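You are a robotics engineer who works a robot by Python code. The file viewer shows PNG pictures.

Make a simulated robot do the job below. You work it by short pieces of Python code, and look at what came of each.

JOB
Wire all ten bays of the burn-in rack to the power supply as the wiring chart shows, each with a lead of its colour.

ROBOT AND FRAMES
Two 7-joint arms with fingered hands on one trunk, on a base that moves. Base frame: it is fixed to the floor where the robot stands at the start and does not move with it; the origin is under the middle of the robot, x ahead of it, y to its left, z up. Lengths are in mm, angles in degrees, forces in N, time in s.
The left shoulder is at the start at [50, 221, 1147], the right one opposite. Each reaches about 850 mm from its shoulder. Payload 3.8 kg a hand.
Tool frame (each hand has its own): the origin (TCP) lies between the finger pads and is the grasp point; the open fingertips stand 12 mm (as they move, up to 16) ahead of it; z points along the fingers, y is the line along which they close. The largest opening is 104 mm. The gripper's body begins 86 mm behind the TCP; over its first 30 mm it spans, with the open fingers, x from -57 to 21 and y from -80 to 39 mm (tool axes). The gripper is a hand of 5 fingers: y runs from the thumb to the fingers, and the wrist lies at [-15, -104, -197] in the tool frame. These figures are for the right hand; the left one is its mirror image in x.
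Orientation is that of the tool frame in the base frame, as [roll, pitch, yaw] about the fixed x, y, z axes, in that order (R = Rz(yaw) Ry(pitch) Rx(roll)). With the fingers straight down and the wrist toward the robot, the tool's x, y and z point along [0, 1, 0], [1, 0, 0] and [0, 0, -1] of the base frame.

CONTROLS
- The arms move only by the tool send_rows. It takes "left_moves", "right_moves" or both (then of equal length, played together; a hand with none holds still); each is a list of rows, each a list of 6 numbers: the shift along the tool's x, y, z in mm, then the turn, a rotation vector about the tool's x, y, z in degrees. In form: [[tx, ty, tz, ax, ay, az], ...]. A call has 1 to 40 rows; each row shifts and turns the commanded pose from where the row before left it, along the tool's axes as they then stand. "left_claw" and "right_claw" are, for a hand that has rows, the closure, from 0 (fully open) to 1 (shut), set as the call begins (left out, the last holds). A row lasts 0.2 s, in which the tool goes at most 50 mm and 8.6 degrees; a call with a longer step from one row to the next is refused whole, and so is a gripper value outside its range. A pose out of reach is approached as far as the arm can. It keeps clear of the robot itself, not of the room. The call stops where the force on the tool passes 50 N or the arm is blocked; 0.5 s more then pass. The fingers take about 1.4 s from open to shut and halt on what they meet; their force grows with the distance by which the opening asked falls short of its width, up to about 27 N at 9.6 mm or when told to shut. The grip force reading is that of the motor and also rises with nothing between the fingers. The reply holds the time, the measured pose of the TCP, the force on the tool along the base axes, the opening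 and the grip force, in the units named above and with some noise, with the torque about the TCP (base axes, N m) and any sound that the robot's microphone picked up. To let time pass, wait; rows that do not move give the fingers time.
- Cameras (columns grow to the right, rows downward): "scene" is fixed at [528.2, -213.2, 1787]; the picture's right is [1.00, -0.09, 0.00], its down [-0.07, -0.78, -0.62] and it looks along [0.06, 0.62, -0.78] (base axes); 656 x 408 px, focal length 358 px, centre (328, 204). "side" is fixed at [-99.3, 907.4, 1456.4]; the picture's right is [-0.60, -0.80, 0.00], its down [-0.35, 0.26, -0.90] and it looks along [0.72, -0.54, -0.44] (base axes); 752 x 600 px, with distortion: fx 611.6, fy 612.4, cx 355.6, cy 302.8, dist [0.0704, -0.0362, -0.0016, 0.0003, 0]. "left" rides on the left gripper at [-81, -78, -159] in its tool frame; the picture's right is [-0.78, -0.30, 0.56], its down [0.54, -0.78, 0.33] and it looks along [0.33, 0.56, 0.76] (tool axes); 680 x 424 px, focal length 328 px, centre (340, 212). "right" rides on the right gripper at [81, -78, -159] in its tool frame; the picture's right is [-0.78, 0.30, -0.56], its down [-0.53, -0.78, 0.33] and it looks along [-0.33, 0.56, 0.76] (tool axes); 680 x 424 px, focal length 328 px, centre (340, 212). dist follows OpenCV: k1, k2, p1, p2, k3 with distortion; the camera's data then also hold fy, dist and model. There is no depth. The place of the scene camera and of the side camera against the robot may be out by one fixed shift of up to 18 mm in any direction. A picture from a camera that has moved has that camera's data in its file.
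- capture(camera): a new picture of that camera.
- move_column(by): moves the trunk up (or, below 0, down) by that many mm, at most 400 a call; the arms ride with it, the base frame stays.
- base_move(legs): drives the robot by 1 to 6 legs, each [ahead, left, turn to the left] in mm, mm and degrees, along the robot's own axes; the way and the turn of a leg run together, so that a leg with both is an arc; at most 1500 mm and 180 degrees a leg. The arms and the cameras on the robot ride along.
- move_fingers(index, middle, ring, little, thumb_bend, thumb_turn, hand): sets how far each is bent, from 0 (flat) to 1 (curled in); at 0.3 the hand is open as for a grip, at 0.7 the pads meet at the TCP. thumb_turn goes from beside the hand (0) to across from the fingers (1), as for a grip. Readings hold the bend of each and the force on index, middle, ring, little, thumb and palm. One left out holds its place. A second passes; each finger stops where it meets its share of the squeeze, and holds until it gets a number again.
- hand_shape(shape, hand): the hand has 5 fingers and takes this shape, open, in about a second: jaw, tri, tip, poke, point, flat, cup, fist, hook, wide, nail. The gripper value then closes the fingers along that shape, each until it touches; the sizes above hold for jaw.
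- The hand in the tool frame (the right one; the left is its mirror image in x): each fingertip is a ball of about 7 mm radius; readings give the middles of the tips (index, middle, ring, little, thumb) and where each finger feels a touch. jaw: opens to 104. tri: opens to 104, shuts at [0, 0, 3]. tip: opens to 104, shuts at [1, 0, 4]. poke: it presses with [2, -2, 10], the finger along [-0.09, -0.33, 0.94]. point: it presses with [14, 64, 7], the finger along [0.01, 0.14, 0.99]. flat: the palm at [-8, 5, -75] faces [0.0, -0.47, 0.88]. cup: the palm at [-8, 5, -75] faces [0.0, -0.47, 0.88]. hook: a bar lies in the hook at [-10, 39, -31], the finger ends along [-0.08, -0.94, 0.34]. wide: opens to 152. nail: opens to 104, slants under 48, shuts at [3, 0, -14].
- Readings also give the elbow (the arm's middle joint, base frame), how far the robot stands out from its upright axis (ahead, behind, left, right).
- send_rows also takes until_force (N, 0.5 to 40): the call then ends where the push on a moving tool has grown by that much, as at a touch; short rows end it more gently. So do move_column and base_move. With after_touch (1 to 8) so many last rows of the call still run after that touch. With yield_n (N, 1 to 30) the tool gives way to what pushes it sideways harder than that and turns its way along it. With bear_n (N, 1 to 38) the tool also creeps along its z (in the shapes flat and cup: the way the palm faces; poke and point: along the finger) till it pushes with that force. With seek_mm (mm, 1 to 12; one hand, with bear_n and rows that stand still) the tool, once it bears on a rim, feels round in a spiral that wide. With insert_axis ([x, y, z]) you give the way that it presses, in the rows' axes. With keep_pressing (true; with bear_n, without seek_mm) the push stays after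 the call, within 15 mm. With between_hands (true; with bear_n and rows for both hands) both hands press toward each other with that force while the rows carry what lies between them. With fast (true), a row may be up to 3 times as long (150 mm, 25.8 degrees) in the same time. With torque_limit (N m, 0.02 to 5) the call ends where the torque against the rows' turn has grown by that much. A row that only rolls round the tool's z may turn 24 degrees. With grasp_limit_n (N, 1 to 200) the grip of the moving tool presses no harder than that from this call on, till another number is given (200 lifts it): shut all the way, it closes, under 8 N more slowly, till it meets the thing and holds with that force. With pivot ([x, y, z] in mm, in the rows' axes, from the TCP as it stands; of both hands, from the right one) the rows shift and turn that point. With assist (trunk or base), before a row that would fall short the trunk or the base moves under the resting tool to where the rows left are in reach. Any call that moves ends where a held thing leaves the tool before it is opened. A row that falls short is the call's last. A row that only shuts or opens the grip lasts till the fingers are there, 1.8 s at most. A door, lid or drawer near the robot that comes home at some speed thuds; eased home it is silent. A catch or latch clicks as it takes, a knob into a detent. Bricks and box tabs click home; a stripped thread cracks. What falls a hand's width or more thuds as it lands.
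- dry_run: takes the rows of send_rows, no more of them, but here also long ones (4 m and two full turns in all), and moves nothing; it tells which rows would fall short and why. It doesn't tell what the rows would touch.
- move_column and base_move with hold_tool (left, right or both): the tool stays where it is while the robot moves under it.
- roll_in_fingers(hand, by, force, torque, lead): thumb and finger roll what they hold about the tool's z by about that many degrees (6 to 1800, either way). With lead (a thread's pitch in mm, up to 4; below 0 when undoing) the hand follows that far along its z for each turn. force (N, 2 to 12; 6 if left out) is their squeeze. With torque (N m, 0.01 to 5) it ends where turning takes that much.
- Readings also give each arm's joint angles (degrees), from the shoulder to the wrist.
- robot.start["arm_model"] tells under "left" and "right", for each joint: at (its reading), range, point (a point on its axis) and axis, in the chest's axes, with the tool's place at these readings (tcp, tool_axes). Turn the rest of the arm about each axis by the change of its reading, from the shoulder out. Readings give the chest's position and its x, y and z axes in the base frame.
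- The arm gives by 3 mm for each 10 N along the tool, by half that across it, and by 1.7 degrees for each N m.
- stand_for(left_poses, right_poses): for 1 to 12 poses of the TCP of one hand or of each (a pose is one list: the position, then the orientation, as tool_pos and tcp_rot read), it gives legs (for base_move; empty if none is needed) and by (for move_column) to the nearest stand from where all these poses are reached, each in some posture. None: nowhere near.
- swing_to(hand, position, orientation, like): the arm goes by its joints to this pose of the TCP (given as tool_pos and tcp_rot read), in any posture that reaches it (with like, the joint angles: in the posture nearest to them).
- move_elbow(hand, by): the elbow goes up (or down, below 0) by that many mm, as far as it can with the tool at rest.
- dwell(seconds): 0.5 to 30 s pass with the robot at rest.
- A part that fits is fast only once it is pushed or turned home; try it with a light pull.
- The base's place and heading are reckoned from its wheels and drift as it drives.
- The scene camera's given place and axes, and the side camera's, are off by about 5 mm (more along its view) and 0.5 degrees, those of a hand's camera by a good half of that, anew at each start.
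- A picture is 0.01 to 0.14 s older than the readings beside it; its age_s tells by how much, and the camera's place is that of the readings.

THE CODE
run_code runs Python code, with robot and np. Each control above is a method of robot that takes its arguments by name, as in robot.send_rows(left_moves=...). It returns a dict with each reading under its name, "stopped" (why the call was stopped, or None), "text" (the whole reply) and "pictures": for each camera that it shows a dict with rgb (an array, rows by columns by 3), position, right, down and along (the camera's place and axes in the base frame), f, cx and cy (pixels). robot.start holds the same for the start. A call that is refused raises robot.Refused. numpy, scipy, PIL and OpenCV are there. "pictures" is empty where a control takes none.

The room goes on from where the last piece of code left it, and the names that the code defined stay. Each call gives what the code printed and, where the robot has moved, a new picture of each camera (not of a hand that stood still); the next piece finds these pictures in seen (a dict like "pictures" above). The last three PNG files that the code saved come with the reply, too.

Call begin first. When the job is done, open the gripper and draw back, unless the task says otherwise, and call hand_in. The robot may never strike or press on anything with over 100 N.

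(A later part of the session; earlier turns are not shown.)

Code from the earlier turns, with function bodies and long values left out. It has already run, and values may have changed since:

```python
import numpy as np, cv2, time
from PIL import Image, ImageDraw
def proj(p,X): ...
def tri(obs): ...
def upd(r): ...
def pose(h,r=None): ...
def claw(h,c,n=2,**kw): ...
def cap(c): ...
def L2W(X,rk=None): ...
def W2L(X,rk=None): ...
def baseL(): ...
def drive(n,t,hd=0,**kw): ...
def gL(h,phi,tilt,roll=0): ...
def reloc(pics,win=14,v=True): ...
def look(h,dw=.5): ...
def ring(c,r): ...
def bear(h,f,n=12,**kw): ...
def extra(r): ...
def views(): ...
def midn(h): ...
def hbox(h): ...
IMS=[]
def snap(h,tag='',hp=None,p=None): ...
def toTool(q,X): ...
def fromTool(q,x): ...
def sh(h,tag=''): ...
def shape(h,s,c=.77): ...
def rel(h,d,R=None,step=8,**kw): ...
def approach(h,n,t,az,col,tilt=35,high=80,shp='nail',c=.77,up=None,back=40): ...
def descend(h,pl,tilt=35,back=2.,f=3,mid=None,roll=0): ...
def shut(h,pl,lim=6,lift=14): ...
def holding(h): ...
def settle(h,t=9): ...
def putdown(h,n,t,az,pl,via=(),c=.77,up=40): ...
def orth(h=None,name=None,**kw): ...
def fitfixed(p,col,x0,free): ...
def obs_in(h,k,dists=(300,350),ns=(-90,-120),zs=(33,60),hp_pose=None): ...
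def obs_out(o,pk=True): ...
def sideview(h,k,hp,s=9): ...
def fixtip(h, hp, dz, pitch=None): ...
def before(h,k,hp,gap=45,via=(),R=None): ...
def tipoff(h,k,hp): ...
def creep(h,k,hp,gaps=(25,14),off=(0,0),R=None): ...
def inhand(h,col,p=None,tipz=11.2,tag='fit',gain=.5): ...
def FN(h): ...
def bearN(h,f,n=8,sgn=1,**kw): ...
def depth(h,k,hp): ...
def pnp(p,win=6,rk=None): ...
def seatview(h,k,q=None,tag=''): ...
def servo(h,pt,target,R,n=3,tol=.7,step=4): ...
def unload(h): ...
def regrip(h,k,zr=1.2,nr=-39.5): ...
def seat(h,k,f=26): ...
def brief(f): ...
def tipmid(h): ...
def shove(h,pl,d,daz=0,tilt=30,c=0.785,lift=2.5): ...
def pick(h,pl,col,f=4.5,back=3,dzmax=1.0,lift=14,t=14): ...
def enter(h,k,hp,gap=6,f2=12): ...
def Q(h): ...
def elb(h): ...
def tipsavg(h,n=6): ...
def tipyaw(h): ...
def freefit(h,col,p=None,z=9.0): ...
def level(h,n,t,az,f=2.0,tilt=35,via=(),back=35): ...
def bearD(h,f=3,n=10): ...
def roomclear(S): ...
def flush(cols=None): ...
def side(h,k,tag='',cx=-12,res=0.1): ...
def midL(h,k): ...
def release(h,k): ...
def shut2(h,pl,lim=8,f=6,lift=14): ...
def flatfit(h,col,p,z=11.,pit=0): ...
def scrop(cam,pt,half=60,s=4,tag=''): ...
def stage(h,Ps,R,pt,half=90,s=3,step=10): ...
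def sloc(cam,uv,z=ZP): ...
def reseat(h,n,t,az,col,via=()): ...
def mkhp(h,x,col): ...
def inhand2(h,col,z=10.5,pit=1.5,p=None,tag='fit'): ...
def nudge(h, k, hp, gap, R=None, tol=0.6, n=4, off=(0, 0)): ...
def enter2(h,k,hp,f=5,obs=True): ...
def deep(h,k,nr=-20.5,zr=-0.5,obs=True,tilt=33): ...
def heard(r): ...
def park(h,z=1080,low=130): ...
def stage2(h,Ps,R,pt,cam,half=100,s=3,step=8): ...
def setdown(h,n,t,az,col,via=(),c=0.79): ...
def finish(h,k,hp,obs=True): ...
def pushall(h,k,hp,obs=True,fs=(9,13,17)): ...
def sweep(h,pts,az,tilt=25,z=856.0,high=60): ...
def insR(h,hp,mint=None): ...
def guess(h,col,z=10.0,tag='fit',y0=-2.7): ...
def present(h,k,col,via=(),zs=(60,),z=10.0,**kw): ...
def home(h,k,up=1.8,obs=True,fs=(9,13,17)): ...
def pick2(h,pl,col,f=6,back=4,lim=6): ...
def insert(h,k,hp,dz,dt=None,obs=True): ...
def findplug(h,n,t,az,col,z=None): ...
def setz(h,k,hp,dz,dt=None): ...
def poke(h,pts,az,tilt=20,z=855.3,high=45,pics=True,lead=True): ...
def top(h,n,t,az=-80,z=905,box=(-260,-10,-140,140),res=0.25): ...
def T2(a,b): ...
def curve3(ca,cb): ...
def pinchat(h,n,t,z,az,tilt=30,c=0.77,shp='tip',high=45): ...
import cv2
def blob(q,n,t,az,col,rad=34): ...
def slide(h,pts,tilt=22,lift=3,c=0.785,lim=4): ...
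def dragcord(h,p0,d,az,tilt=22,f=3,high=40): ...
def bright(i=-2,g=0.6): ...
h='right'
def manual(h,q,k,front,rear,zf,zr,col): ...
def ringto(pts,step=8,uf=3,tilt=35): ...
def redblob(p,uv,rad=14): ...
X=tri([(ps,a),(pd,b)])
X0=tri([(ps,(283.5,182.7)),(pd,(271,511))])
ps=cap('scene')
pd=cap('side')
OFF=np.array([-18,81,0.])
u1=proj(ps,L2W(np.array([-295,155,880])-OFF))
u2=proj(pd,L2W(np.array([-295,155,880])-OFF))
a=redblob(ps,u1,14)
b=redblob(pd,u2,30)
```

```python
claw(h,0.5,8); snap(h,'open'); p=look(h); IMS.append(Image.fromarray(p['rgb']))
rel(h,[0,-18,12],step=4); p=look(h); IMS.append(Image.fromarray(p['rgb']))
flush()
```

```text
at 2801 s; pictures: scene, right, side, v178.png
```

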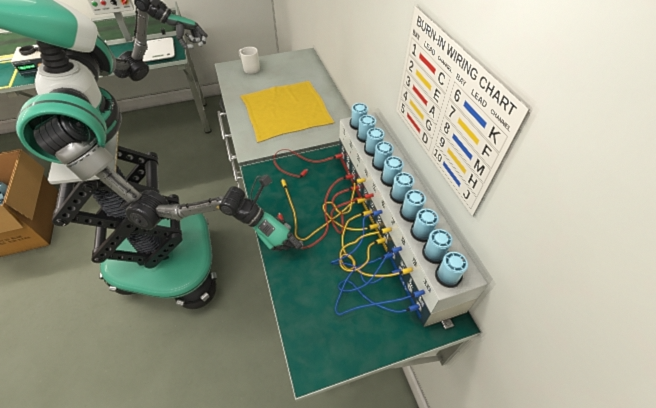

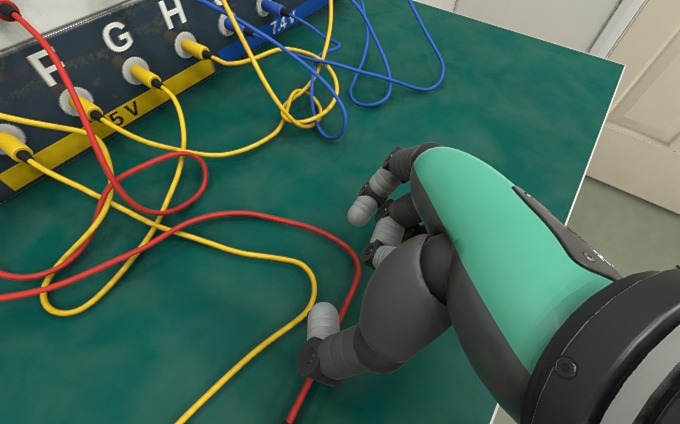

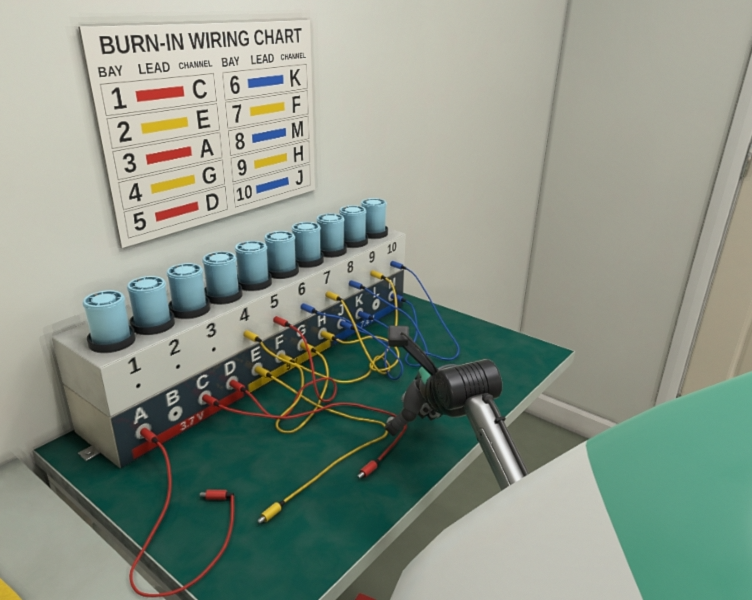

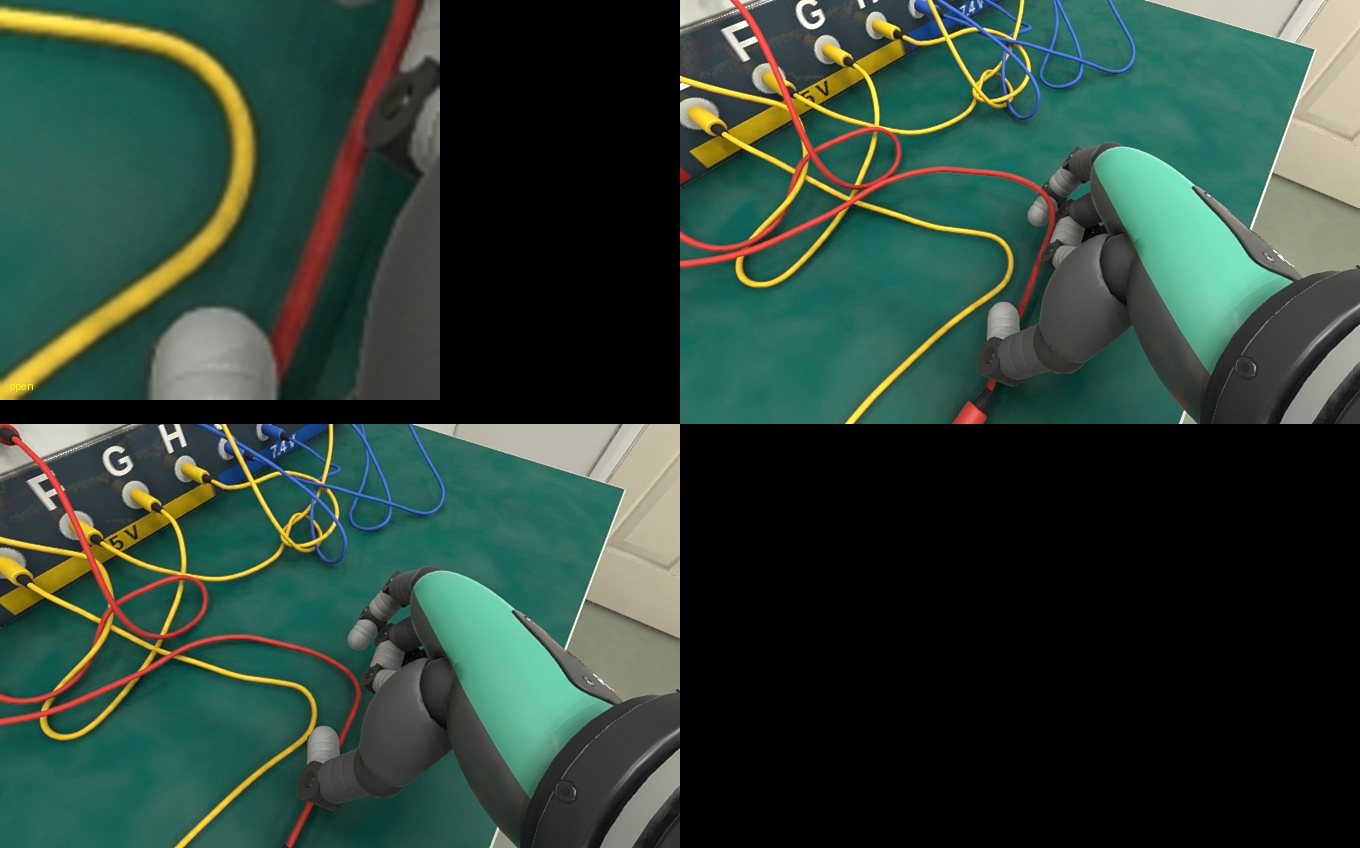

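```python
import inspect
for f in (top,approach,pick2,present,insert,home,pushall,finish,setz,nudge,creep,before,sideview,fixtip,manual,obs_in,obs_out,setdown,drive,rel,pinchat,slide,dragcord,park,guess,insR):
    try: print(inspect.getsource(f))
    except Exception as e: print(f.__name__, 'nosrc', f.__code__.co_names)
rel(h,[0,0,70],step=12)
print(baseL(), W2L(pose(h)[0]))
```

```text
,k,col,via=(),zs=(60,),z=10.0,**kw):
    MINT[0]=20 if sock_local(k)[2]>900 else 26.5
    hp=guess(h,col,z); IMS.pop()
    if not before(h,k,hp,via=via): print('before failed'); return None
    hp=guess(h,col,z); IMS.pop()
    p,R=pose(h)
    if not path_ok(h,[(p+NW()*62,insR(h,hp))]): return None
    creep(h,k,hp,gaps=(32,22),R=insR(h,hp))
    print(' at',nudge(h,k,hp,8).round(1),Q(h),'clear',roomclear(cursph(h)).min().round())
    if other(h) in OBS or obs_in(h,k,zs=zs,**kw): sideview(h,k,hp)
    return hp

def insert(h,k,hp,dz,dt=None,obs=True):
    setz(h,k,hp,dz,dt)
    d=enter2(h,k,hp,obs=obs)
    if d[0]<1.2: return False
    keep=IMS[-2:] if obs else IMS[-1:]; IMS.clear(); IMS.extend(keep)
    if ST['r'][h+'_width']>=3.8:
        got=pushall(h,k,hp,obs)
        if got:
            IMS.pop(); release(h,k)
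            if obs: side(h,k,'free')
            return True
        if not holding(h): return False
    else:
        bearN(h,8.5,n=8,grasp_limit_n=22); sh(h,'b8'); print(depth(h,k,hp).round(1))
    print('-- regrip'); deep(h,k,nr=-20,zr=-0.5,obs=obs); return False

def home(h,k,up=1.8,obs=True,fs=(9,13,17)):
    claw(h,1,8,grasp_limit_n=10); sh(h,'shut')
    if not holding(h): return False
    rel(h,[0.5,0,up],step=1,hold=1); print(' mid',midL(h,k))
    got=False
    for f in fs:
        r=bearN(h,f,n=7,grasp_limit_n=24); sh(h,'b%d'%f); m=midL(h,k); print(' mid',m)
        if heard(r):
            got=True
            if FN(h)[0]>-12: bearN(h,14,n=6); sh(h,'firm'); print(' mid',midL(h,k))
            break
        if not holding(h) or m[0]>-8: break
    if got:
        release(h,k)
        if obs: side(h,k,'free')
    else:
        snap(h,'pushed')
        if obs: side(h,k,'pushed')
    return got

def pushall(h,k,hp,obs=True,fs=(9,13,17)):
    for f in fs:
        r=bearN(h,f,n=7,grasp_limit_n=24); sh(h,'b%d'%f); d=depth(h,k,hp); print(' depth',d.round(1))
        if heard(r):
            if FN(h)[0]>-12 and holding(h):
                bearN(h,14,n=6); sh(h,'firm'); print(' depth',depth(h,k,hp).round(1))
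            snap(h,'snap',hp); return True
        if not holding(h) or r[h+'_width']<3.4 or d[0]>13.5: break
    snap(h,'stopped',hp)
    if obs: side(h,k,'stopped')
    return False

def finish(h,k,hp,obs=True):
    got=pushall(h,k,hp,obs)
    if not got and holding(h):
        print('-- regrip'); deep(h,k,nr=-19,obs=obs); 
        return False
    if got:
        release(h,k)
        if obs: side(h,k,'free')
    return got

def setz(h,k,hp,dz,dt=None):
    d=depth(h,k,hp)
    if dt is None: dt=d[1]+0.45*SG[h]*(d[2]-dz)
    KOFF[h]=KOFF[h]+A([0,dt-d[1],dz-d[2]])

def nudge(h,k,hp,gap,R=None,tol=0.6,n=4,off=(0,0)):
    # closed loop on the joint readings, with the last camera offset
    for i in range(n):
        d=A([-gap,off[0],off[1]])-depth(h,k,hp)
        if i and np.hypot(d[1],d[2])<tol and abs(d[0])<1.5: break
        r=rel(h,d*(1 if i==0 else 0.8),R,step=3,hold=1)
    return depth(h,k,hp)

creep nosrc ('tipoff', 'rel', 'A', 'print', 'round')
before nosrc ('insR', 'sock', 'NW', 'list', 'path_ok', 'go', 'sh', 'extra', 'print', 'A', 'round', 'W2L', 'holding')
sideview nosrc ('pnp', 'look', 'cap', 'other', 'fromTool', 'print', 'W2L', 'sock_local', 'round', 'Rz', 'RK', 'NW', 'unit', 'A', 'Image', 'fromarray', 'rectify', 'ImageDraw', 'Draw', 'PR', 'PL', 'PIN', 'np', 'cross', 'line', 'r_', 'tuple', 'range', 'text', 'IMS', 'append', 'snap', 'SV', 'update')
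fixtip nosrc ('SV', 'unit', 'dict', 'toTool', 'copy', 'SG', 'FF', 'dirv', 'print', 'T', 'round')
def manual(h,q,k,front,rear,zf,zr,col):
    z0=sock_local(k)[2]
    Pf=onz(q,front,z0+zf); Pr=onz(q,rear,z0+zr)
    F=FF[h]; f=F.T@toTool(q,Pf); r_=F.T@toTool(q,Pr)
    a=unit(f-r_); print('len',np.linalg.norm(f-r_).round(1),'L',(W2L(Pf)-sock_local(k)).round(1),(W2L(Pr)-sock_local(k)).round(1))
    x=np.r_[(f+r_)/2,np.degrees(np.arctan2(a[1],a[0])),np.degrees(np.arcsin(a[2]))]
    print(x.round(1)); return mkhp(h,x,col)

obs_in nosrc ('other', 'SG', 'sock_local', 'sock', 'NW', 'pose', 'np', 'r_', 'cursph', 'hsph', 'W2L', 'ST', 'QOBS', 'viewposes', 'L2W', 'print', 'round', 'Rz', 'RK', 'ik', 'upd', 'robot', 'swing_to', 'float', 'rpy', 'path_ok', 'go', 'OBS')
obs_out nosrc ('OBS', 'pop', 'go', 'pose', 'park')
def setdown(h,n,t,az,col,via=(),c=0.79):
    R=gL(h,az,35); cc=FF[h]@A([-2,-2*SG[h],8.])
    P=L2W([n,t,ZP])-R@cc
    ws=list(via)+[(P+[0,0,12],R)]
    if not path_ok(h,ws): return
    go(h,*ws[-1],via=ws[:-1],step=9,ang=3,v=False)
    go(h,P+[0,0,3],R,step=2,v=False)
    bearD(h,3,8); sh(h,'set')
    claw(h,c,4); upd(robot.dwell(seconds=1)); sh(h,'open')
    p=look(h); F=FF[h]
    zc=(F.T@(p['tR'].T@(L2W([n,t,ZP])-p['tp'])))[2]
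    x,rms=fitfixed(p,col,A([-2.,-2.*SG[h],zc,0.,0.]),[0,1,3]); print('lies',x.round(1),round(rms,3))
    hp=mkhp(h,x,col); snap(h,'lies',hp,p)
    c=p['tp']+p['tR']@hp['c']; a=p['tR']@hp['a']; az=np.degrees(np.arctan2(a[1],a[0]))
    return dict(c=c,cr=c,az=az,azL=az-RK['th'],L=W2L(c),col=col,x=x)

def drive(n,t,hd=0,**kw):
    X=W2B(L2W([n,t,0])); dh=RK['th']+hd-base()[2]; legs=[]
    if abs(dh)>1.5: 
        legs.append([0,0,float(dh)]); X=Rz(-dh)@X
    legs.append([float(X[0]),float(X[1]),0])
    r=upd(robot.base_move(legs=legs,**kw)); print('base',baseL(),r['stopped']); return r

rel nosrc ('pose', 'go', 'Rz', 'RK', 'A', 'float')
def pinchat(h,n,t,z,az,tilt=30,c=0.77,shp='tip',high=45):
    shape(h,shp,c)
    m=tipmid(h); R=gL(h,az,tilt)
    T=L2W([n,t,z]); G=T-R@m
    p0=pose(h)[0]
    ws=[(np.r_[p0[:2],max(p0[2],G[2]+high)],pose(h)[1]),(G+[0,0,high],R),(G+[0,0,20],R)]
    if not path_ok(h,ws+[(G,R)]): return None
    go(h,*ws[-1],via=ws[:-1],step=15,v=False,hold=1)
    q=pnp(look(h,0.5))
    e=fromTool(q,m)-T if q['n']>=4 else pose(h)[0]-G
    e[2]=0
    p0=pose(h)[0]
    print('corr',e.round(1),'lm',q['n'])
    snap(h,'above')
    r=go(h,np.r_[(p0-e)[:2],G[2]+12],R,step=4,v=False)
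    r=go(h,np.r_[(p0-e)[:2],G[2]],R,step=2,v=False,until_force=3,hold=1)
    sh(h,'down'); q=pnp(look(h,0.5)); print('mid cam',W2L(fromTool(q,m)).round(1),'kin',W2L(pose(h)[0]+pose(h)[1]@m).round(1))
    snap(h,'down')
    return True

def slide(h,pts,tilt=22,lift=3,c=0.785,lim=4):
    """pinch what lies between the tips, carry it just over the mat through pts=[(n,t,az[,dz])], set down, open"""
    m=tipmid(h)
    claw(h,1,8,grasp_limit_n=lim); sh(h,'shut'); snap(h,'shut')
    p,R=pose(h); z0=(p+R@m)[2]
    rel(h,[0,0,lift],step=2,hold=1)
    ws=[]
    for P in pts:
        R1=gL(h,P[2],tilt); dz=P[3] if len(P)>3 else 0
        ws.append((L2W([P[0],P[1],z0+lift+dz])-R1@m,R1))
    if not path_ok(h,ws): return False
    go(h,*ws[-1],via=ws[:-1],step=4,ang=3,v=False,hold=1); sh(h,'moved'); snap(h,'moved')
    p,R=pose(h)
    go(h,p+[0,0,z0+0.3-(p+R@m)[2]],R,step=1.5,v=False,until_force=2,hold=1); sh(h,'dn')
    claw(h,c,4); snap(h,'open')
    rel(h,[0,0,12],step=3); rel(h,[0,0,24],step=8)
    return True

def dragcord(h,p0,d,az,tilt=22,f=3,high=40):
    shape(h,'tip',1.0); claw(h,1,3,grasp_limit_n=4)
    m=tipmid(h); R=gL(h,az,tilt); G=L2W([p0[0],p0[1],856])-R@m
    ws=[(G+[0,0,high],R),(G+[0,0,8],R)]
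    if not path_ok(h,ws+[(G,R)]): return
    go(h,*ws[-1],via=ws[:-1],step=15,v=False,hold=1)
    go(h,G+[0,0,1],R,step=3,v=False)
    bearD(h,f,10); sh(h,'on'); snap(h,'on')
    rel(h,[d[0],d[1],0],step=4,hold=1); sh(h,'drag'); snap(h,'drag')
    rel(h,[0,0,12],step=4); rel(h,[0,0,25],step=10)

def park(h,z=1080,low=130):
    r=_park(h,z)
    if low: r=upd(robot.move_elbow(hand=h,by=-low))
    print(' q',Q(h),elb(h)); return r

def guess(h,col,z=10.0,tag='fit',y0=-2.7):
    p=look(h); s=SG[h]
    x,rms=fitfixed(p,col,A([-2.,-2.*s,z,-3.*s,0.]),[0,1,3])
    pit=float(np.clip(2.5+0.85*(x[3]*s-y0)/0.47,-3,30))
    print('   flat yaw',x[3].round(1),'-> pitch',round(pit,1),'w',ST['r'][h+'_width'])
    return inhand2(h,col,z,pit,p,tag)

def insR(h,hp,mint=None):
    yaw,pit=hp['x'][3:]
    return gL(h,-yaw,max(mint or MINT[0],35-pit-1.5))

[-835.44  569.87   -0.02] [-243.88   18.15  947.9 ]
at 2803 s; pictures: scene, right, side
```

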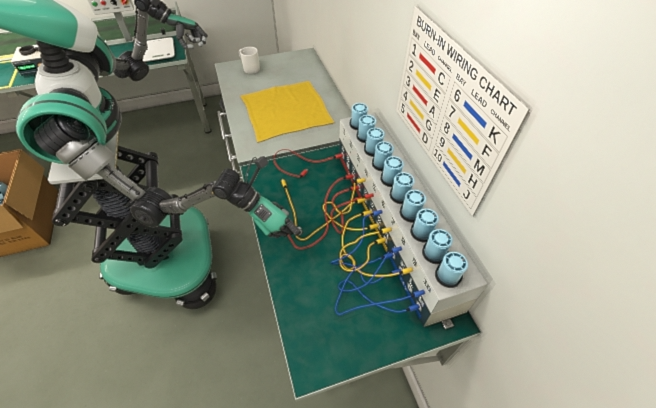

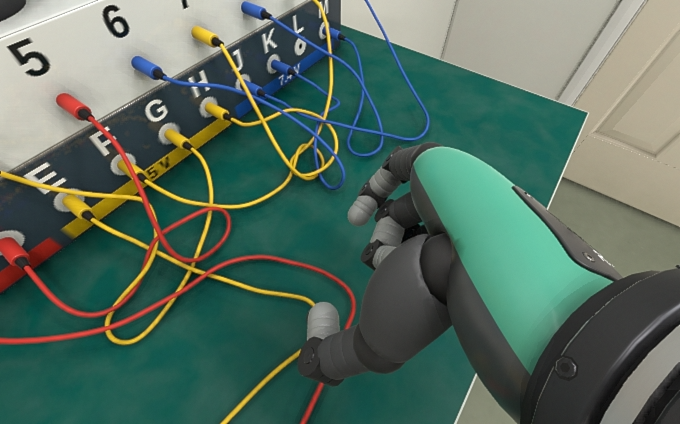

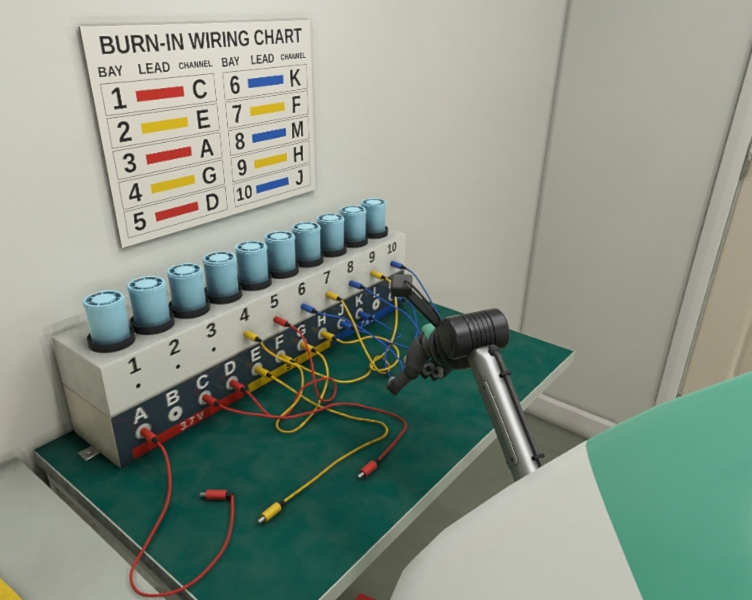

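```python
shape(h,'nail',0.77)
rel(h,[-40,30,30],step=12)
drive(-734,570,hold_tool=h)
print(W2L(pose(h)[0]),Q(h))
reloc([look('right')],win=20)
top(h,-270,110,78,940,box=(-370,-10,-20,420),res=0.36)
flush()
```

```text
base [-737.56  570.13   -0.02] None
[-286.19   49.01  976.9 ] [ 19.  18.  41. 124.  11. -95.  49.]
reloc [9] moved [2.79 3.26 0.14] res 0.03
at 2814 s; pictures: scene, right, left, side, t179.png
```

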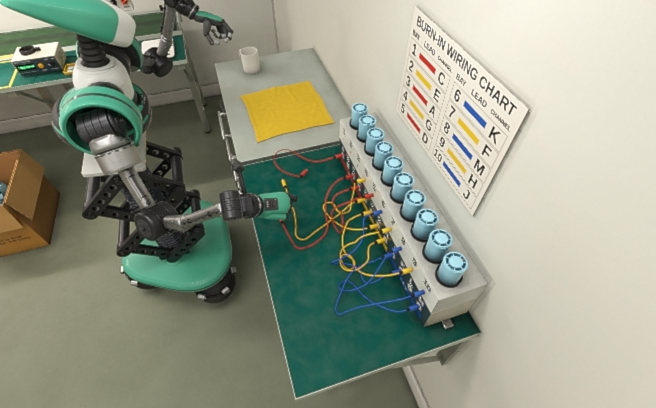

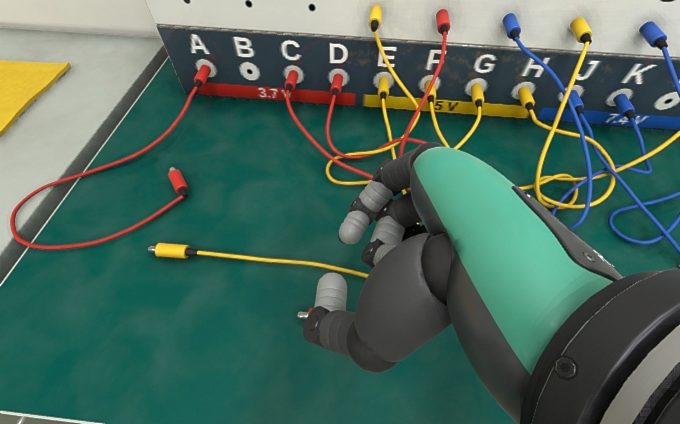

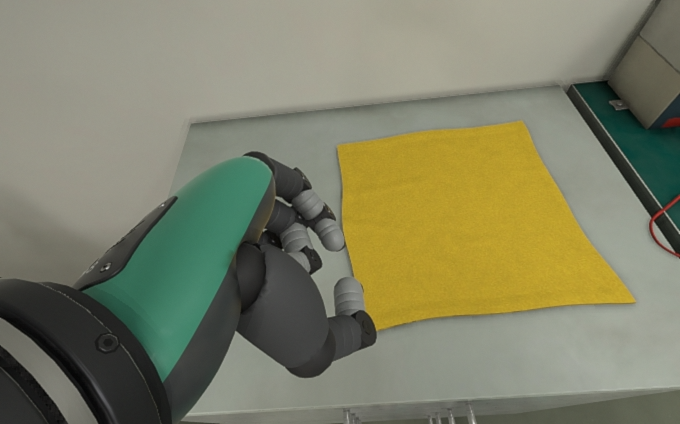

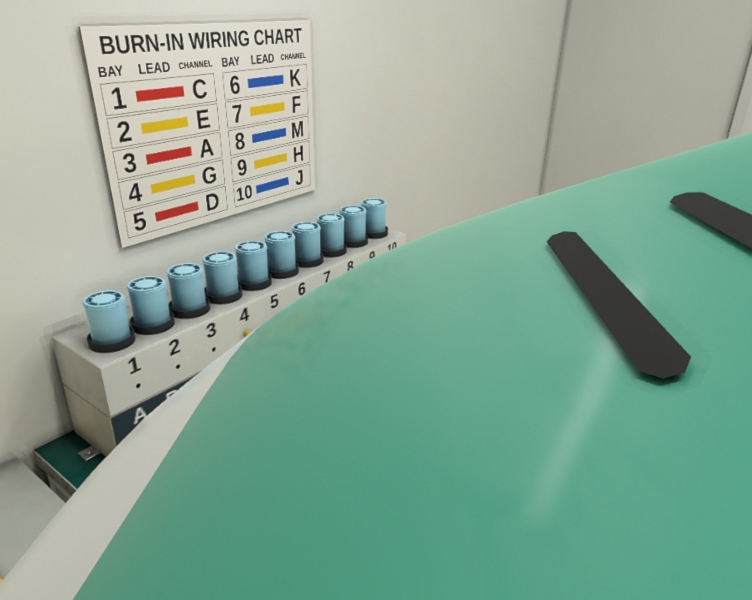

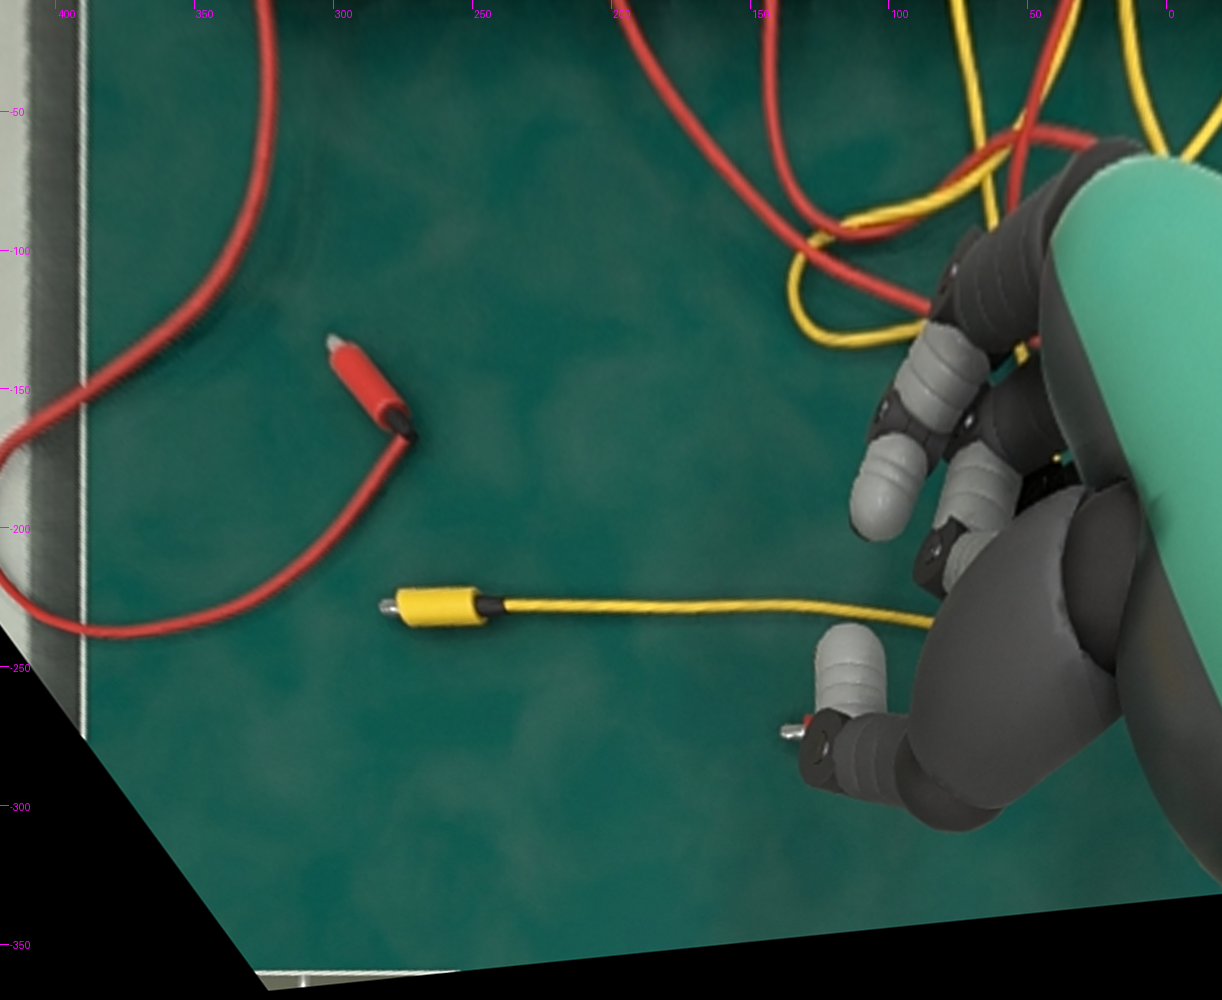

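```python
pl=approach(h,-229,262,90,'y',high=40)
print(pl['L'].round(1),pl['azL'])
flush()
```

```text
q [ 19.  28.  24.  99.  62. -86.   3.] elbow [-617.  203.  900.]
blob [   0.6 -228.5  261.6   91.1  336.8]
plug [-228.6  261.   853. ] az 91.4 lm 4 rep [-0.1  0.  -0.2] rms 0.06
[-228.6  261.   853. ] 91.35766344506297
at 2817 s; pictures: scene, right, side, v180.png
```

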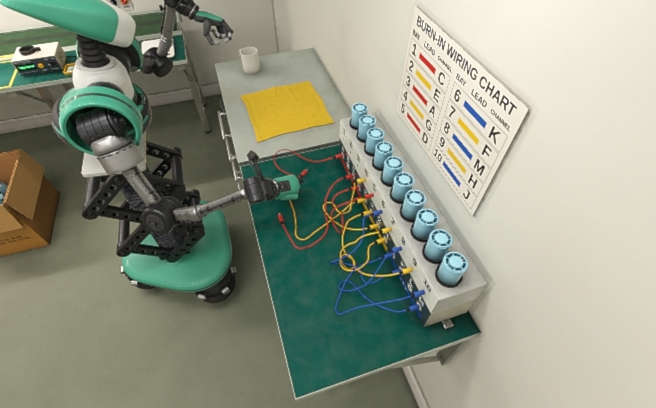

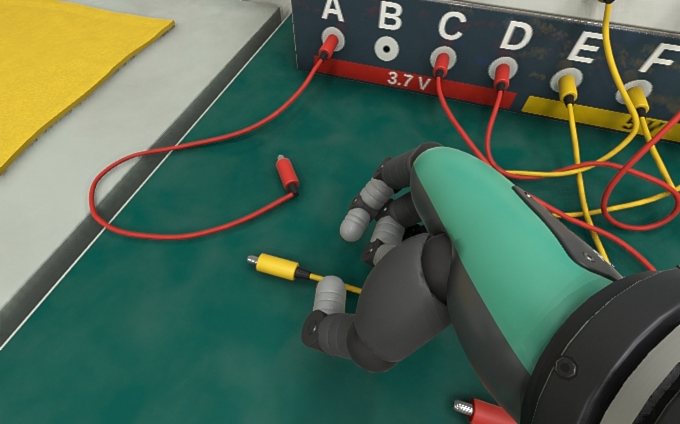

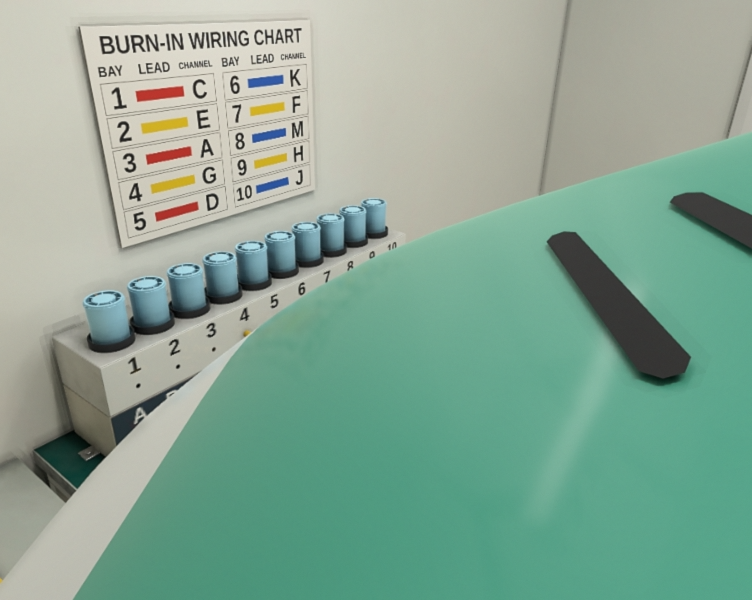

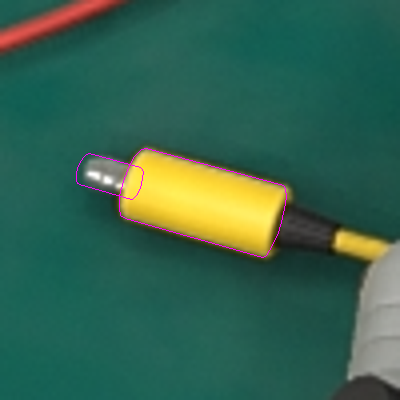

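```python
hp=pick2(h,pl,'y',back=3,f=6.5)
flush()
```

```text
down [-227.   262.1  841.7] F [0.6 0.6 5.6] w 24.1 g 0.1 R2.0:[-34.1, 23.8, -28.7] L3.7:[-45.8, 11.8, -41.1] T0.7:[-2.2, -20.8, -8.1] 
plug from pinch (along,left,up) [ 4.2  0.6 -2.6] lm 0 dz 0.1
shut [-227.1  262.7  841.6] F [1.4 0.2 4.5] w 5.1 g 6.1 I7.6:[3.1, 3.5, -11.8] T7.0:[1.5, -7.8, -13.2] 
lift [-226.4  263.   853.3] F [ 0.1 -0.7  0.1] w 5.2 g 3.2 I3.6:[2.0, 3.9, -11.4] T3.7:[1.4, -7.3, -13.2] 
   flat yaw 2.5 -> pitch 2.9 w 5.2
inhand [-3.5  2.6 10.   4.6  2.9] tip [17.9  4.4 11.1] 0.195
at 2828 s; pictures: scene, right, side, v181.png
```

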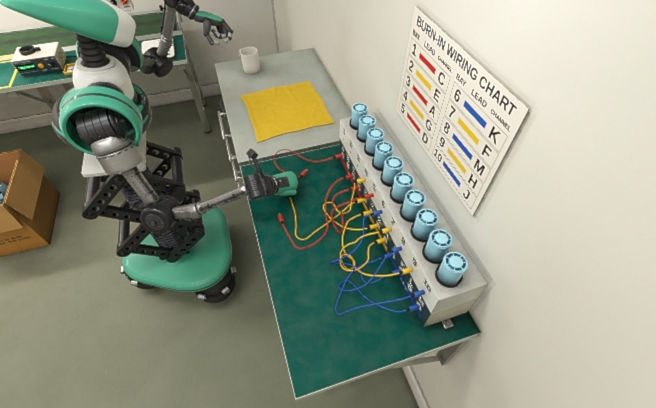

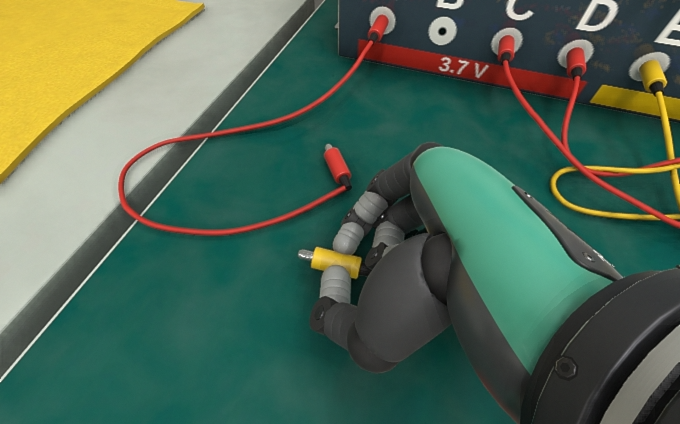

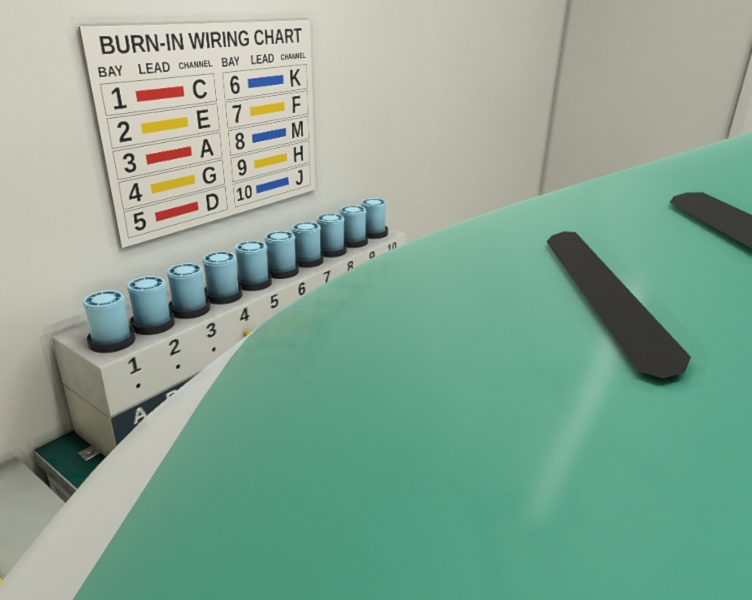

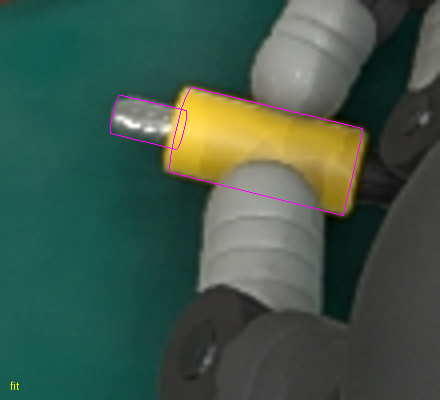

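```python
hp=present(h,'2','y',via=[(L2W([-215,248,905]),gL(h,85,33)),(L2W([-170,232,950]),gL(h,50,33)),(L2W([-115,227,958]),gL(h,0,28))])
bright()
flush()
```

```text
flat yaw 2.5 -> pitch 2.9 w 5.2
inhand [-3.5  2.6 10.   4.6  2.9] tip [17.9  4.4 11.1] 0.193
before [-64.8 225.9 952.4] F [ 0.8 -0.2 -0.4] w 5.3 g 3.1 I3.3:[1.5, 3.3, -12.1] T3.3:[1.3, -6.9, -12.3] 
q [ 54.   9.  -8.  78. -28. -98.  96.] elbow [-462.  308.  966.]
   flat yaw 1.6 -> pitch 4.4 w 5.1
inhand [-3.1  2.3 10.   4.5  4.4] tip [18.3  4.  11.7] 0.191
  gap 32 tip [-31.6   0.4   0.1] lm 13
  gap 22 tip [-21.7  -0.3  -0.4] lm 11
 at [-9.2 -0.2  0. ] [ 63.   7.  -9.  62. -29. -93.  98.] clear 13.0
view [ -90.  577. 1023.] [ 83.  15. -76.  66. -57.  57. -38.] m 38 cl 63
own lm 4 obs lm 9 tip [-8.4 -0.9 -0.1] axis [ 1.   -0.01 -0.03]
at 2849 s; pictures: scene, right, left, side, v182.png
```

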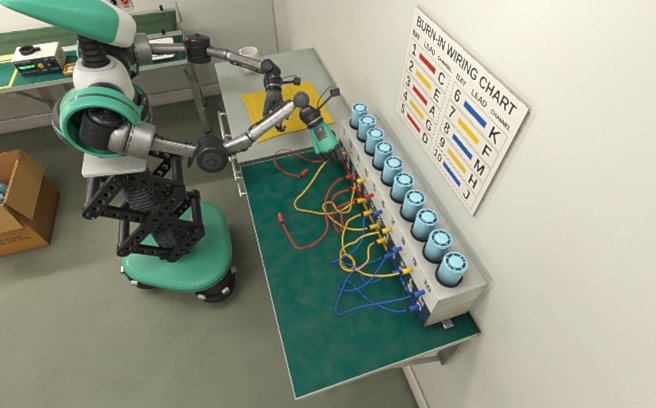

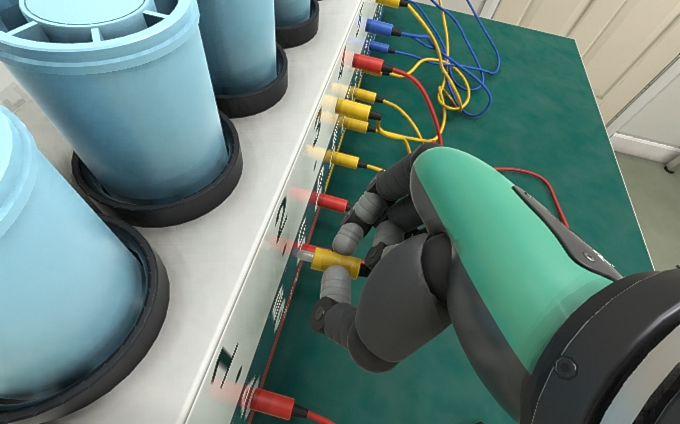

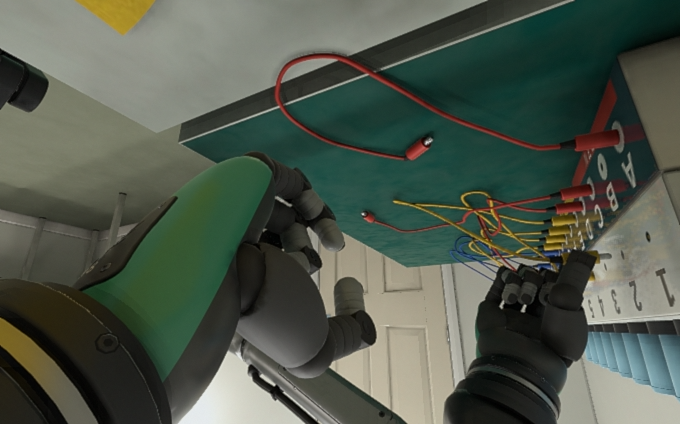

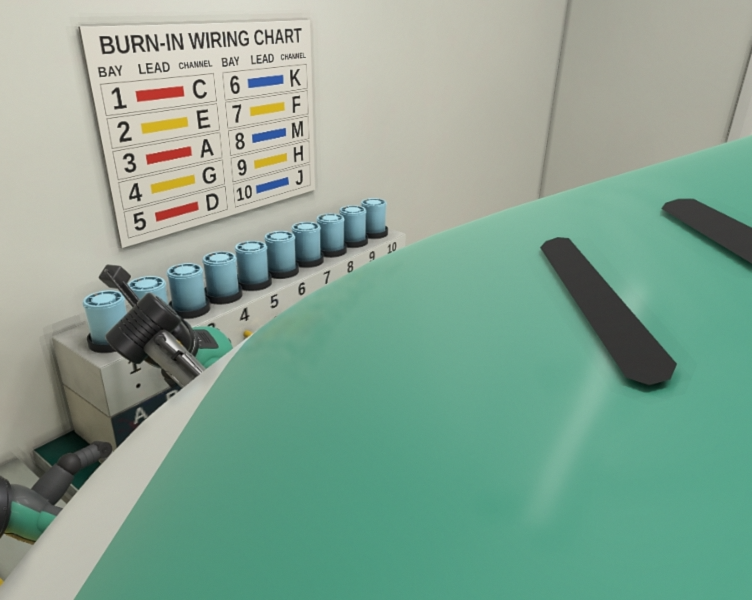

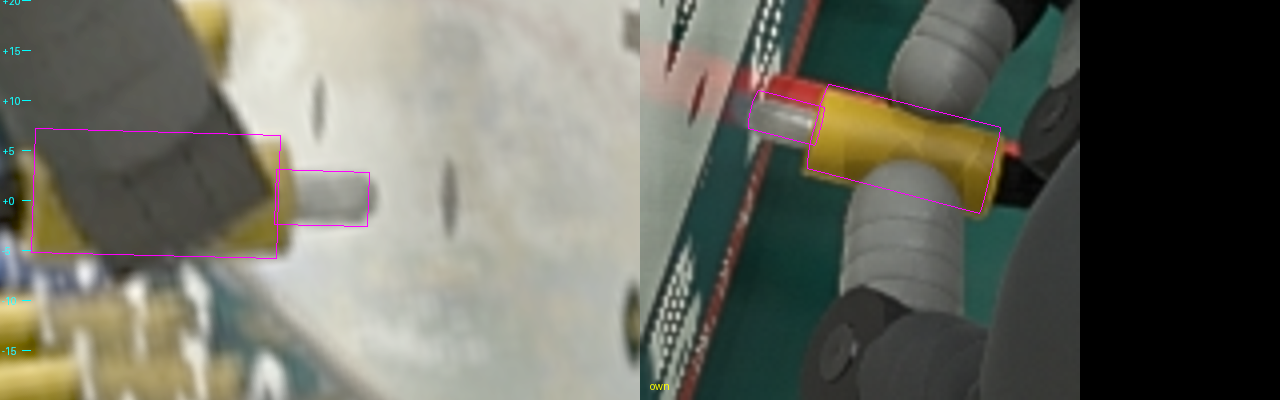

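```python
ok=insert(h,'2',hp,0.3)
print(ok)
flush()
```

```text
at [-1.4  0.4  0.2]
mouth [-18.9 222.7 954.2] F [-1.4  0.6 -0.2] w 4.9 g 2.7 I4.0:[2.6, 2.2, -10.4] T3.9:[2.0, -8.4, -12.3] 
 depth [ 0.8 -1.7  1.2]
b5 [-16.2 224.9 953.7] F [-3.5  2.7  0.1] w 4.3 g 11.9 I11.0:[1.3, 2.7, -9.6] T11.9:[3.3, -7.9, -9.6] 
 depth [3.5 0.6 0.7]
b9 [-14.8 223.3 953.4] F [-7.   0.6 -1.5] w 3.3 g 23.7 I21.7:[1.4, 3.9, -9.3] T21.2:[2.3, -8.0, -9.8] 
 depth [ 4.9 -1.1  0.4]
-- regrip
deep kin [-20.9  -1.1  -0.2] cam [-20.4  -1.6  -1. ] lm 5
False
at 2862 s; pictures: scene, right, side, v183.png
```

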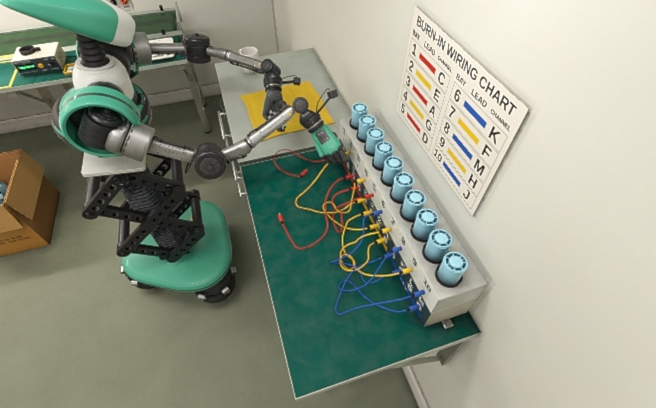

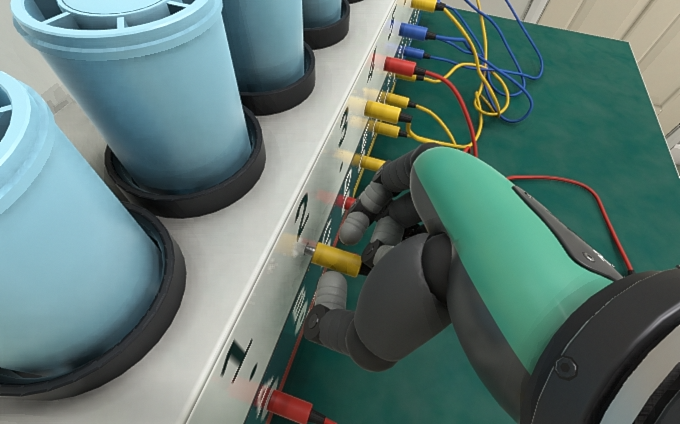

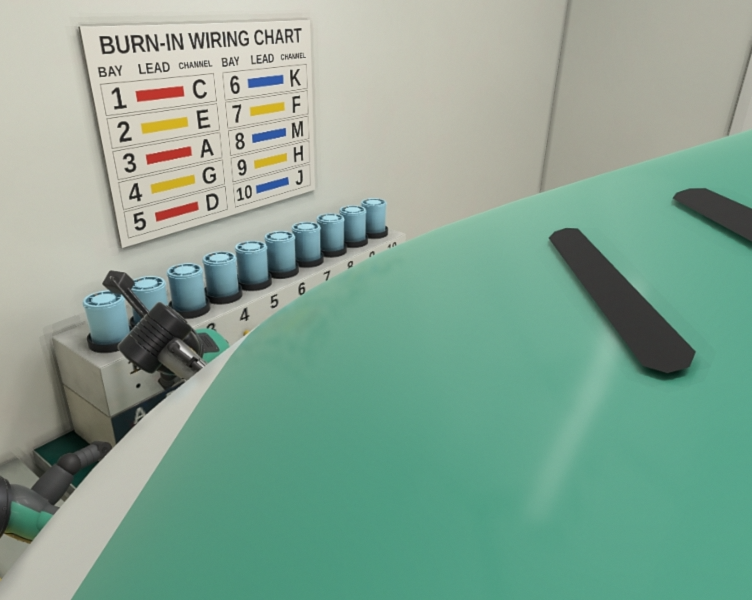

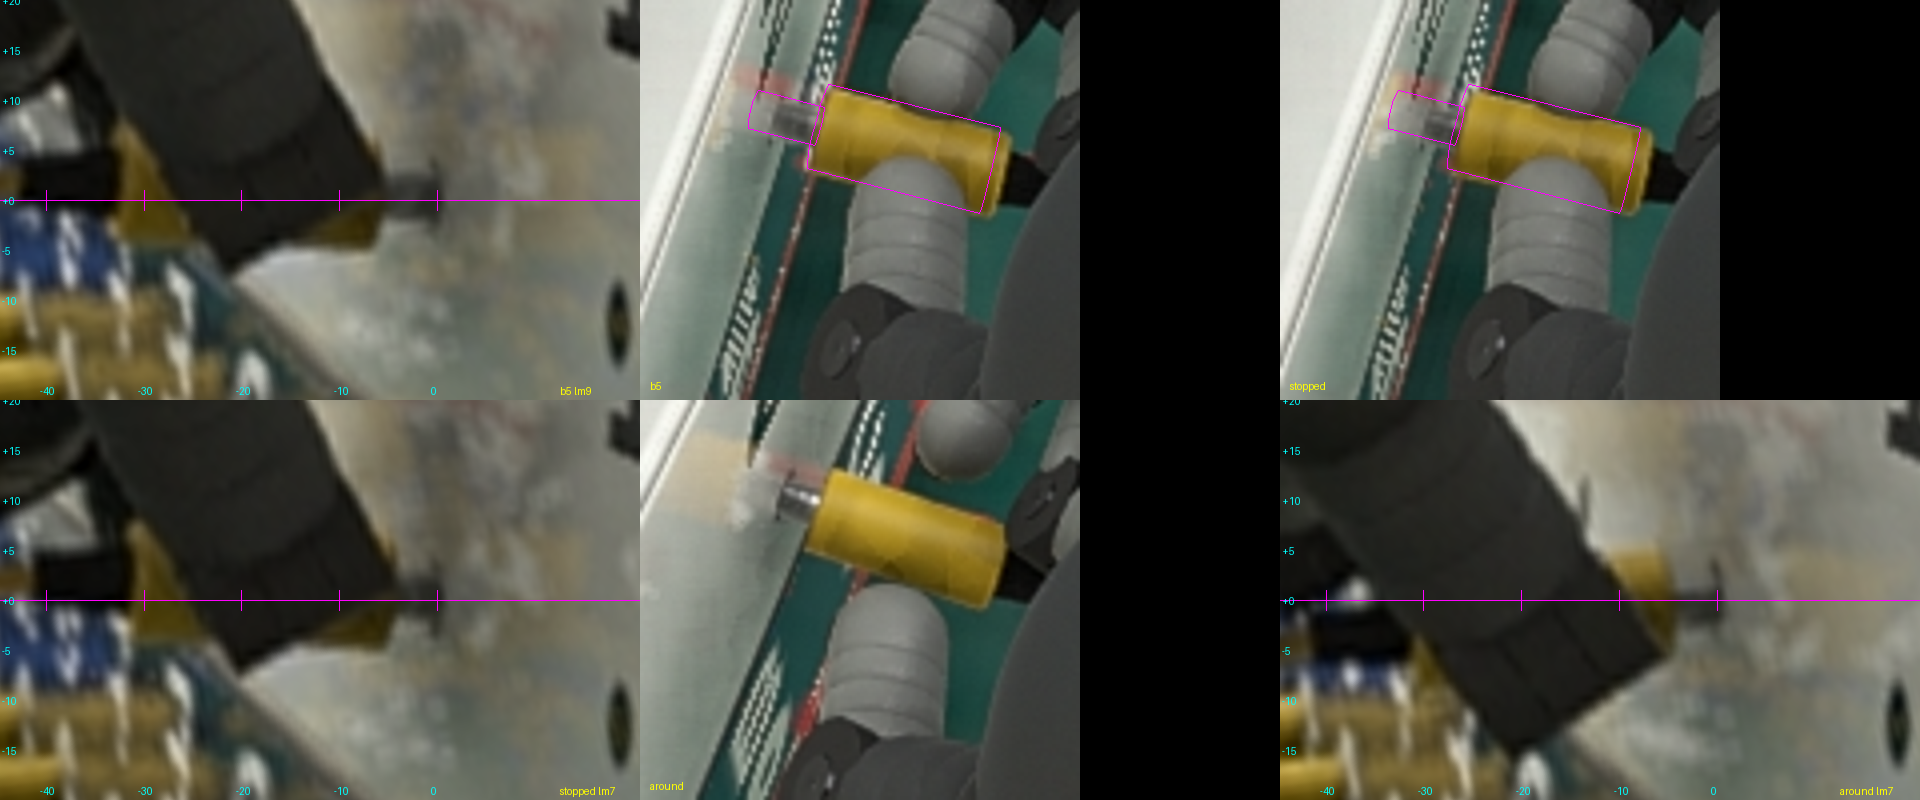

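```python
ok=home(h,'2',up=1.0)
print(ok)
flush()
```

```text
shut [-15.4 224.5 948.2] F [-1.3 -2.  -0.3] w 6.0 g 9.7 I9.1:[4.8, 3.3, -12.2] T7.5:[2.3, -7.1, -13.8] 
 mid [-20.6  -1.1  -0.8]
b9 [-14.9 224.8 949.9] F [-8.  -0.7 -1.6] w 4.9 g 24.0 I22.0:[5.4, 4.2, -11.0] T20.4:[3.5, -6.9, -12.2] 
 mid [-20.2  -0.8   0.7]
b13 [-12.9 224.  949.2] F [-11.6  -0.3  -0.2] w 5.4 g 24.4 I22.8:[4.2, 4.4, -10.9] T21.4:[4.3, -6.6, -11.6] 
 mid [-18.2  -1.6   0. ]
   >> ['heard: snap']
b17 [ -8.6 225.2 949.9] F [-13.3   0.4   0. ] w 5.5 g 24.1 I23.2:[4.9, 4.4, -11.5] T22.4:[3.7, -6.8, -12.9] 
 mid [-14.   -0.4   0.7]
True
at 2878 s; pictures: scene, right, side, v184.png
```

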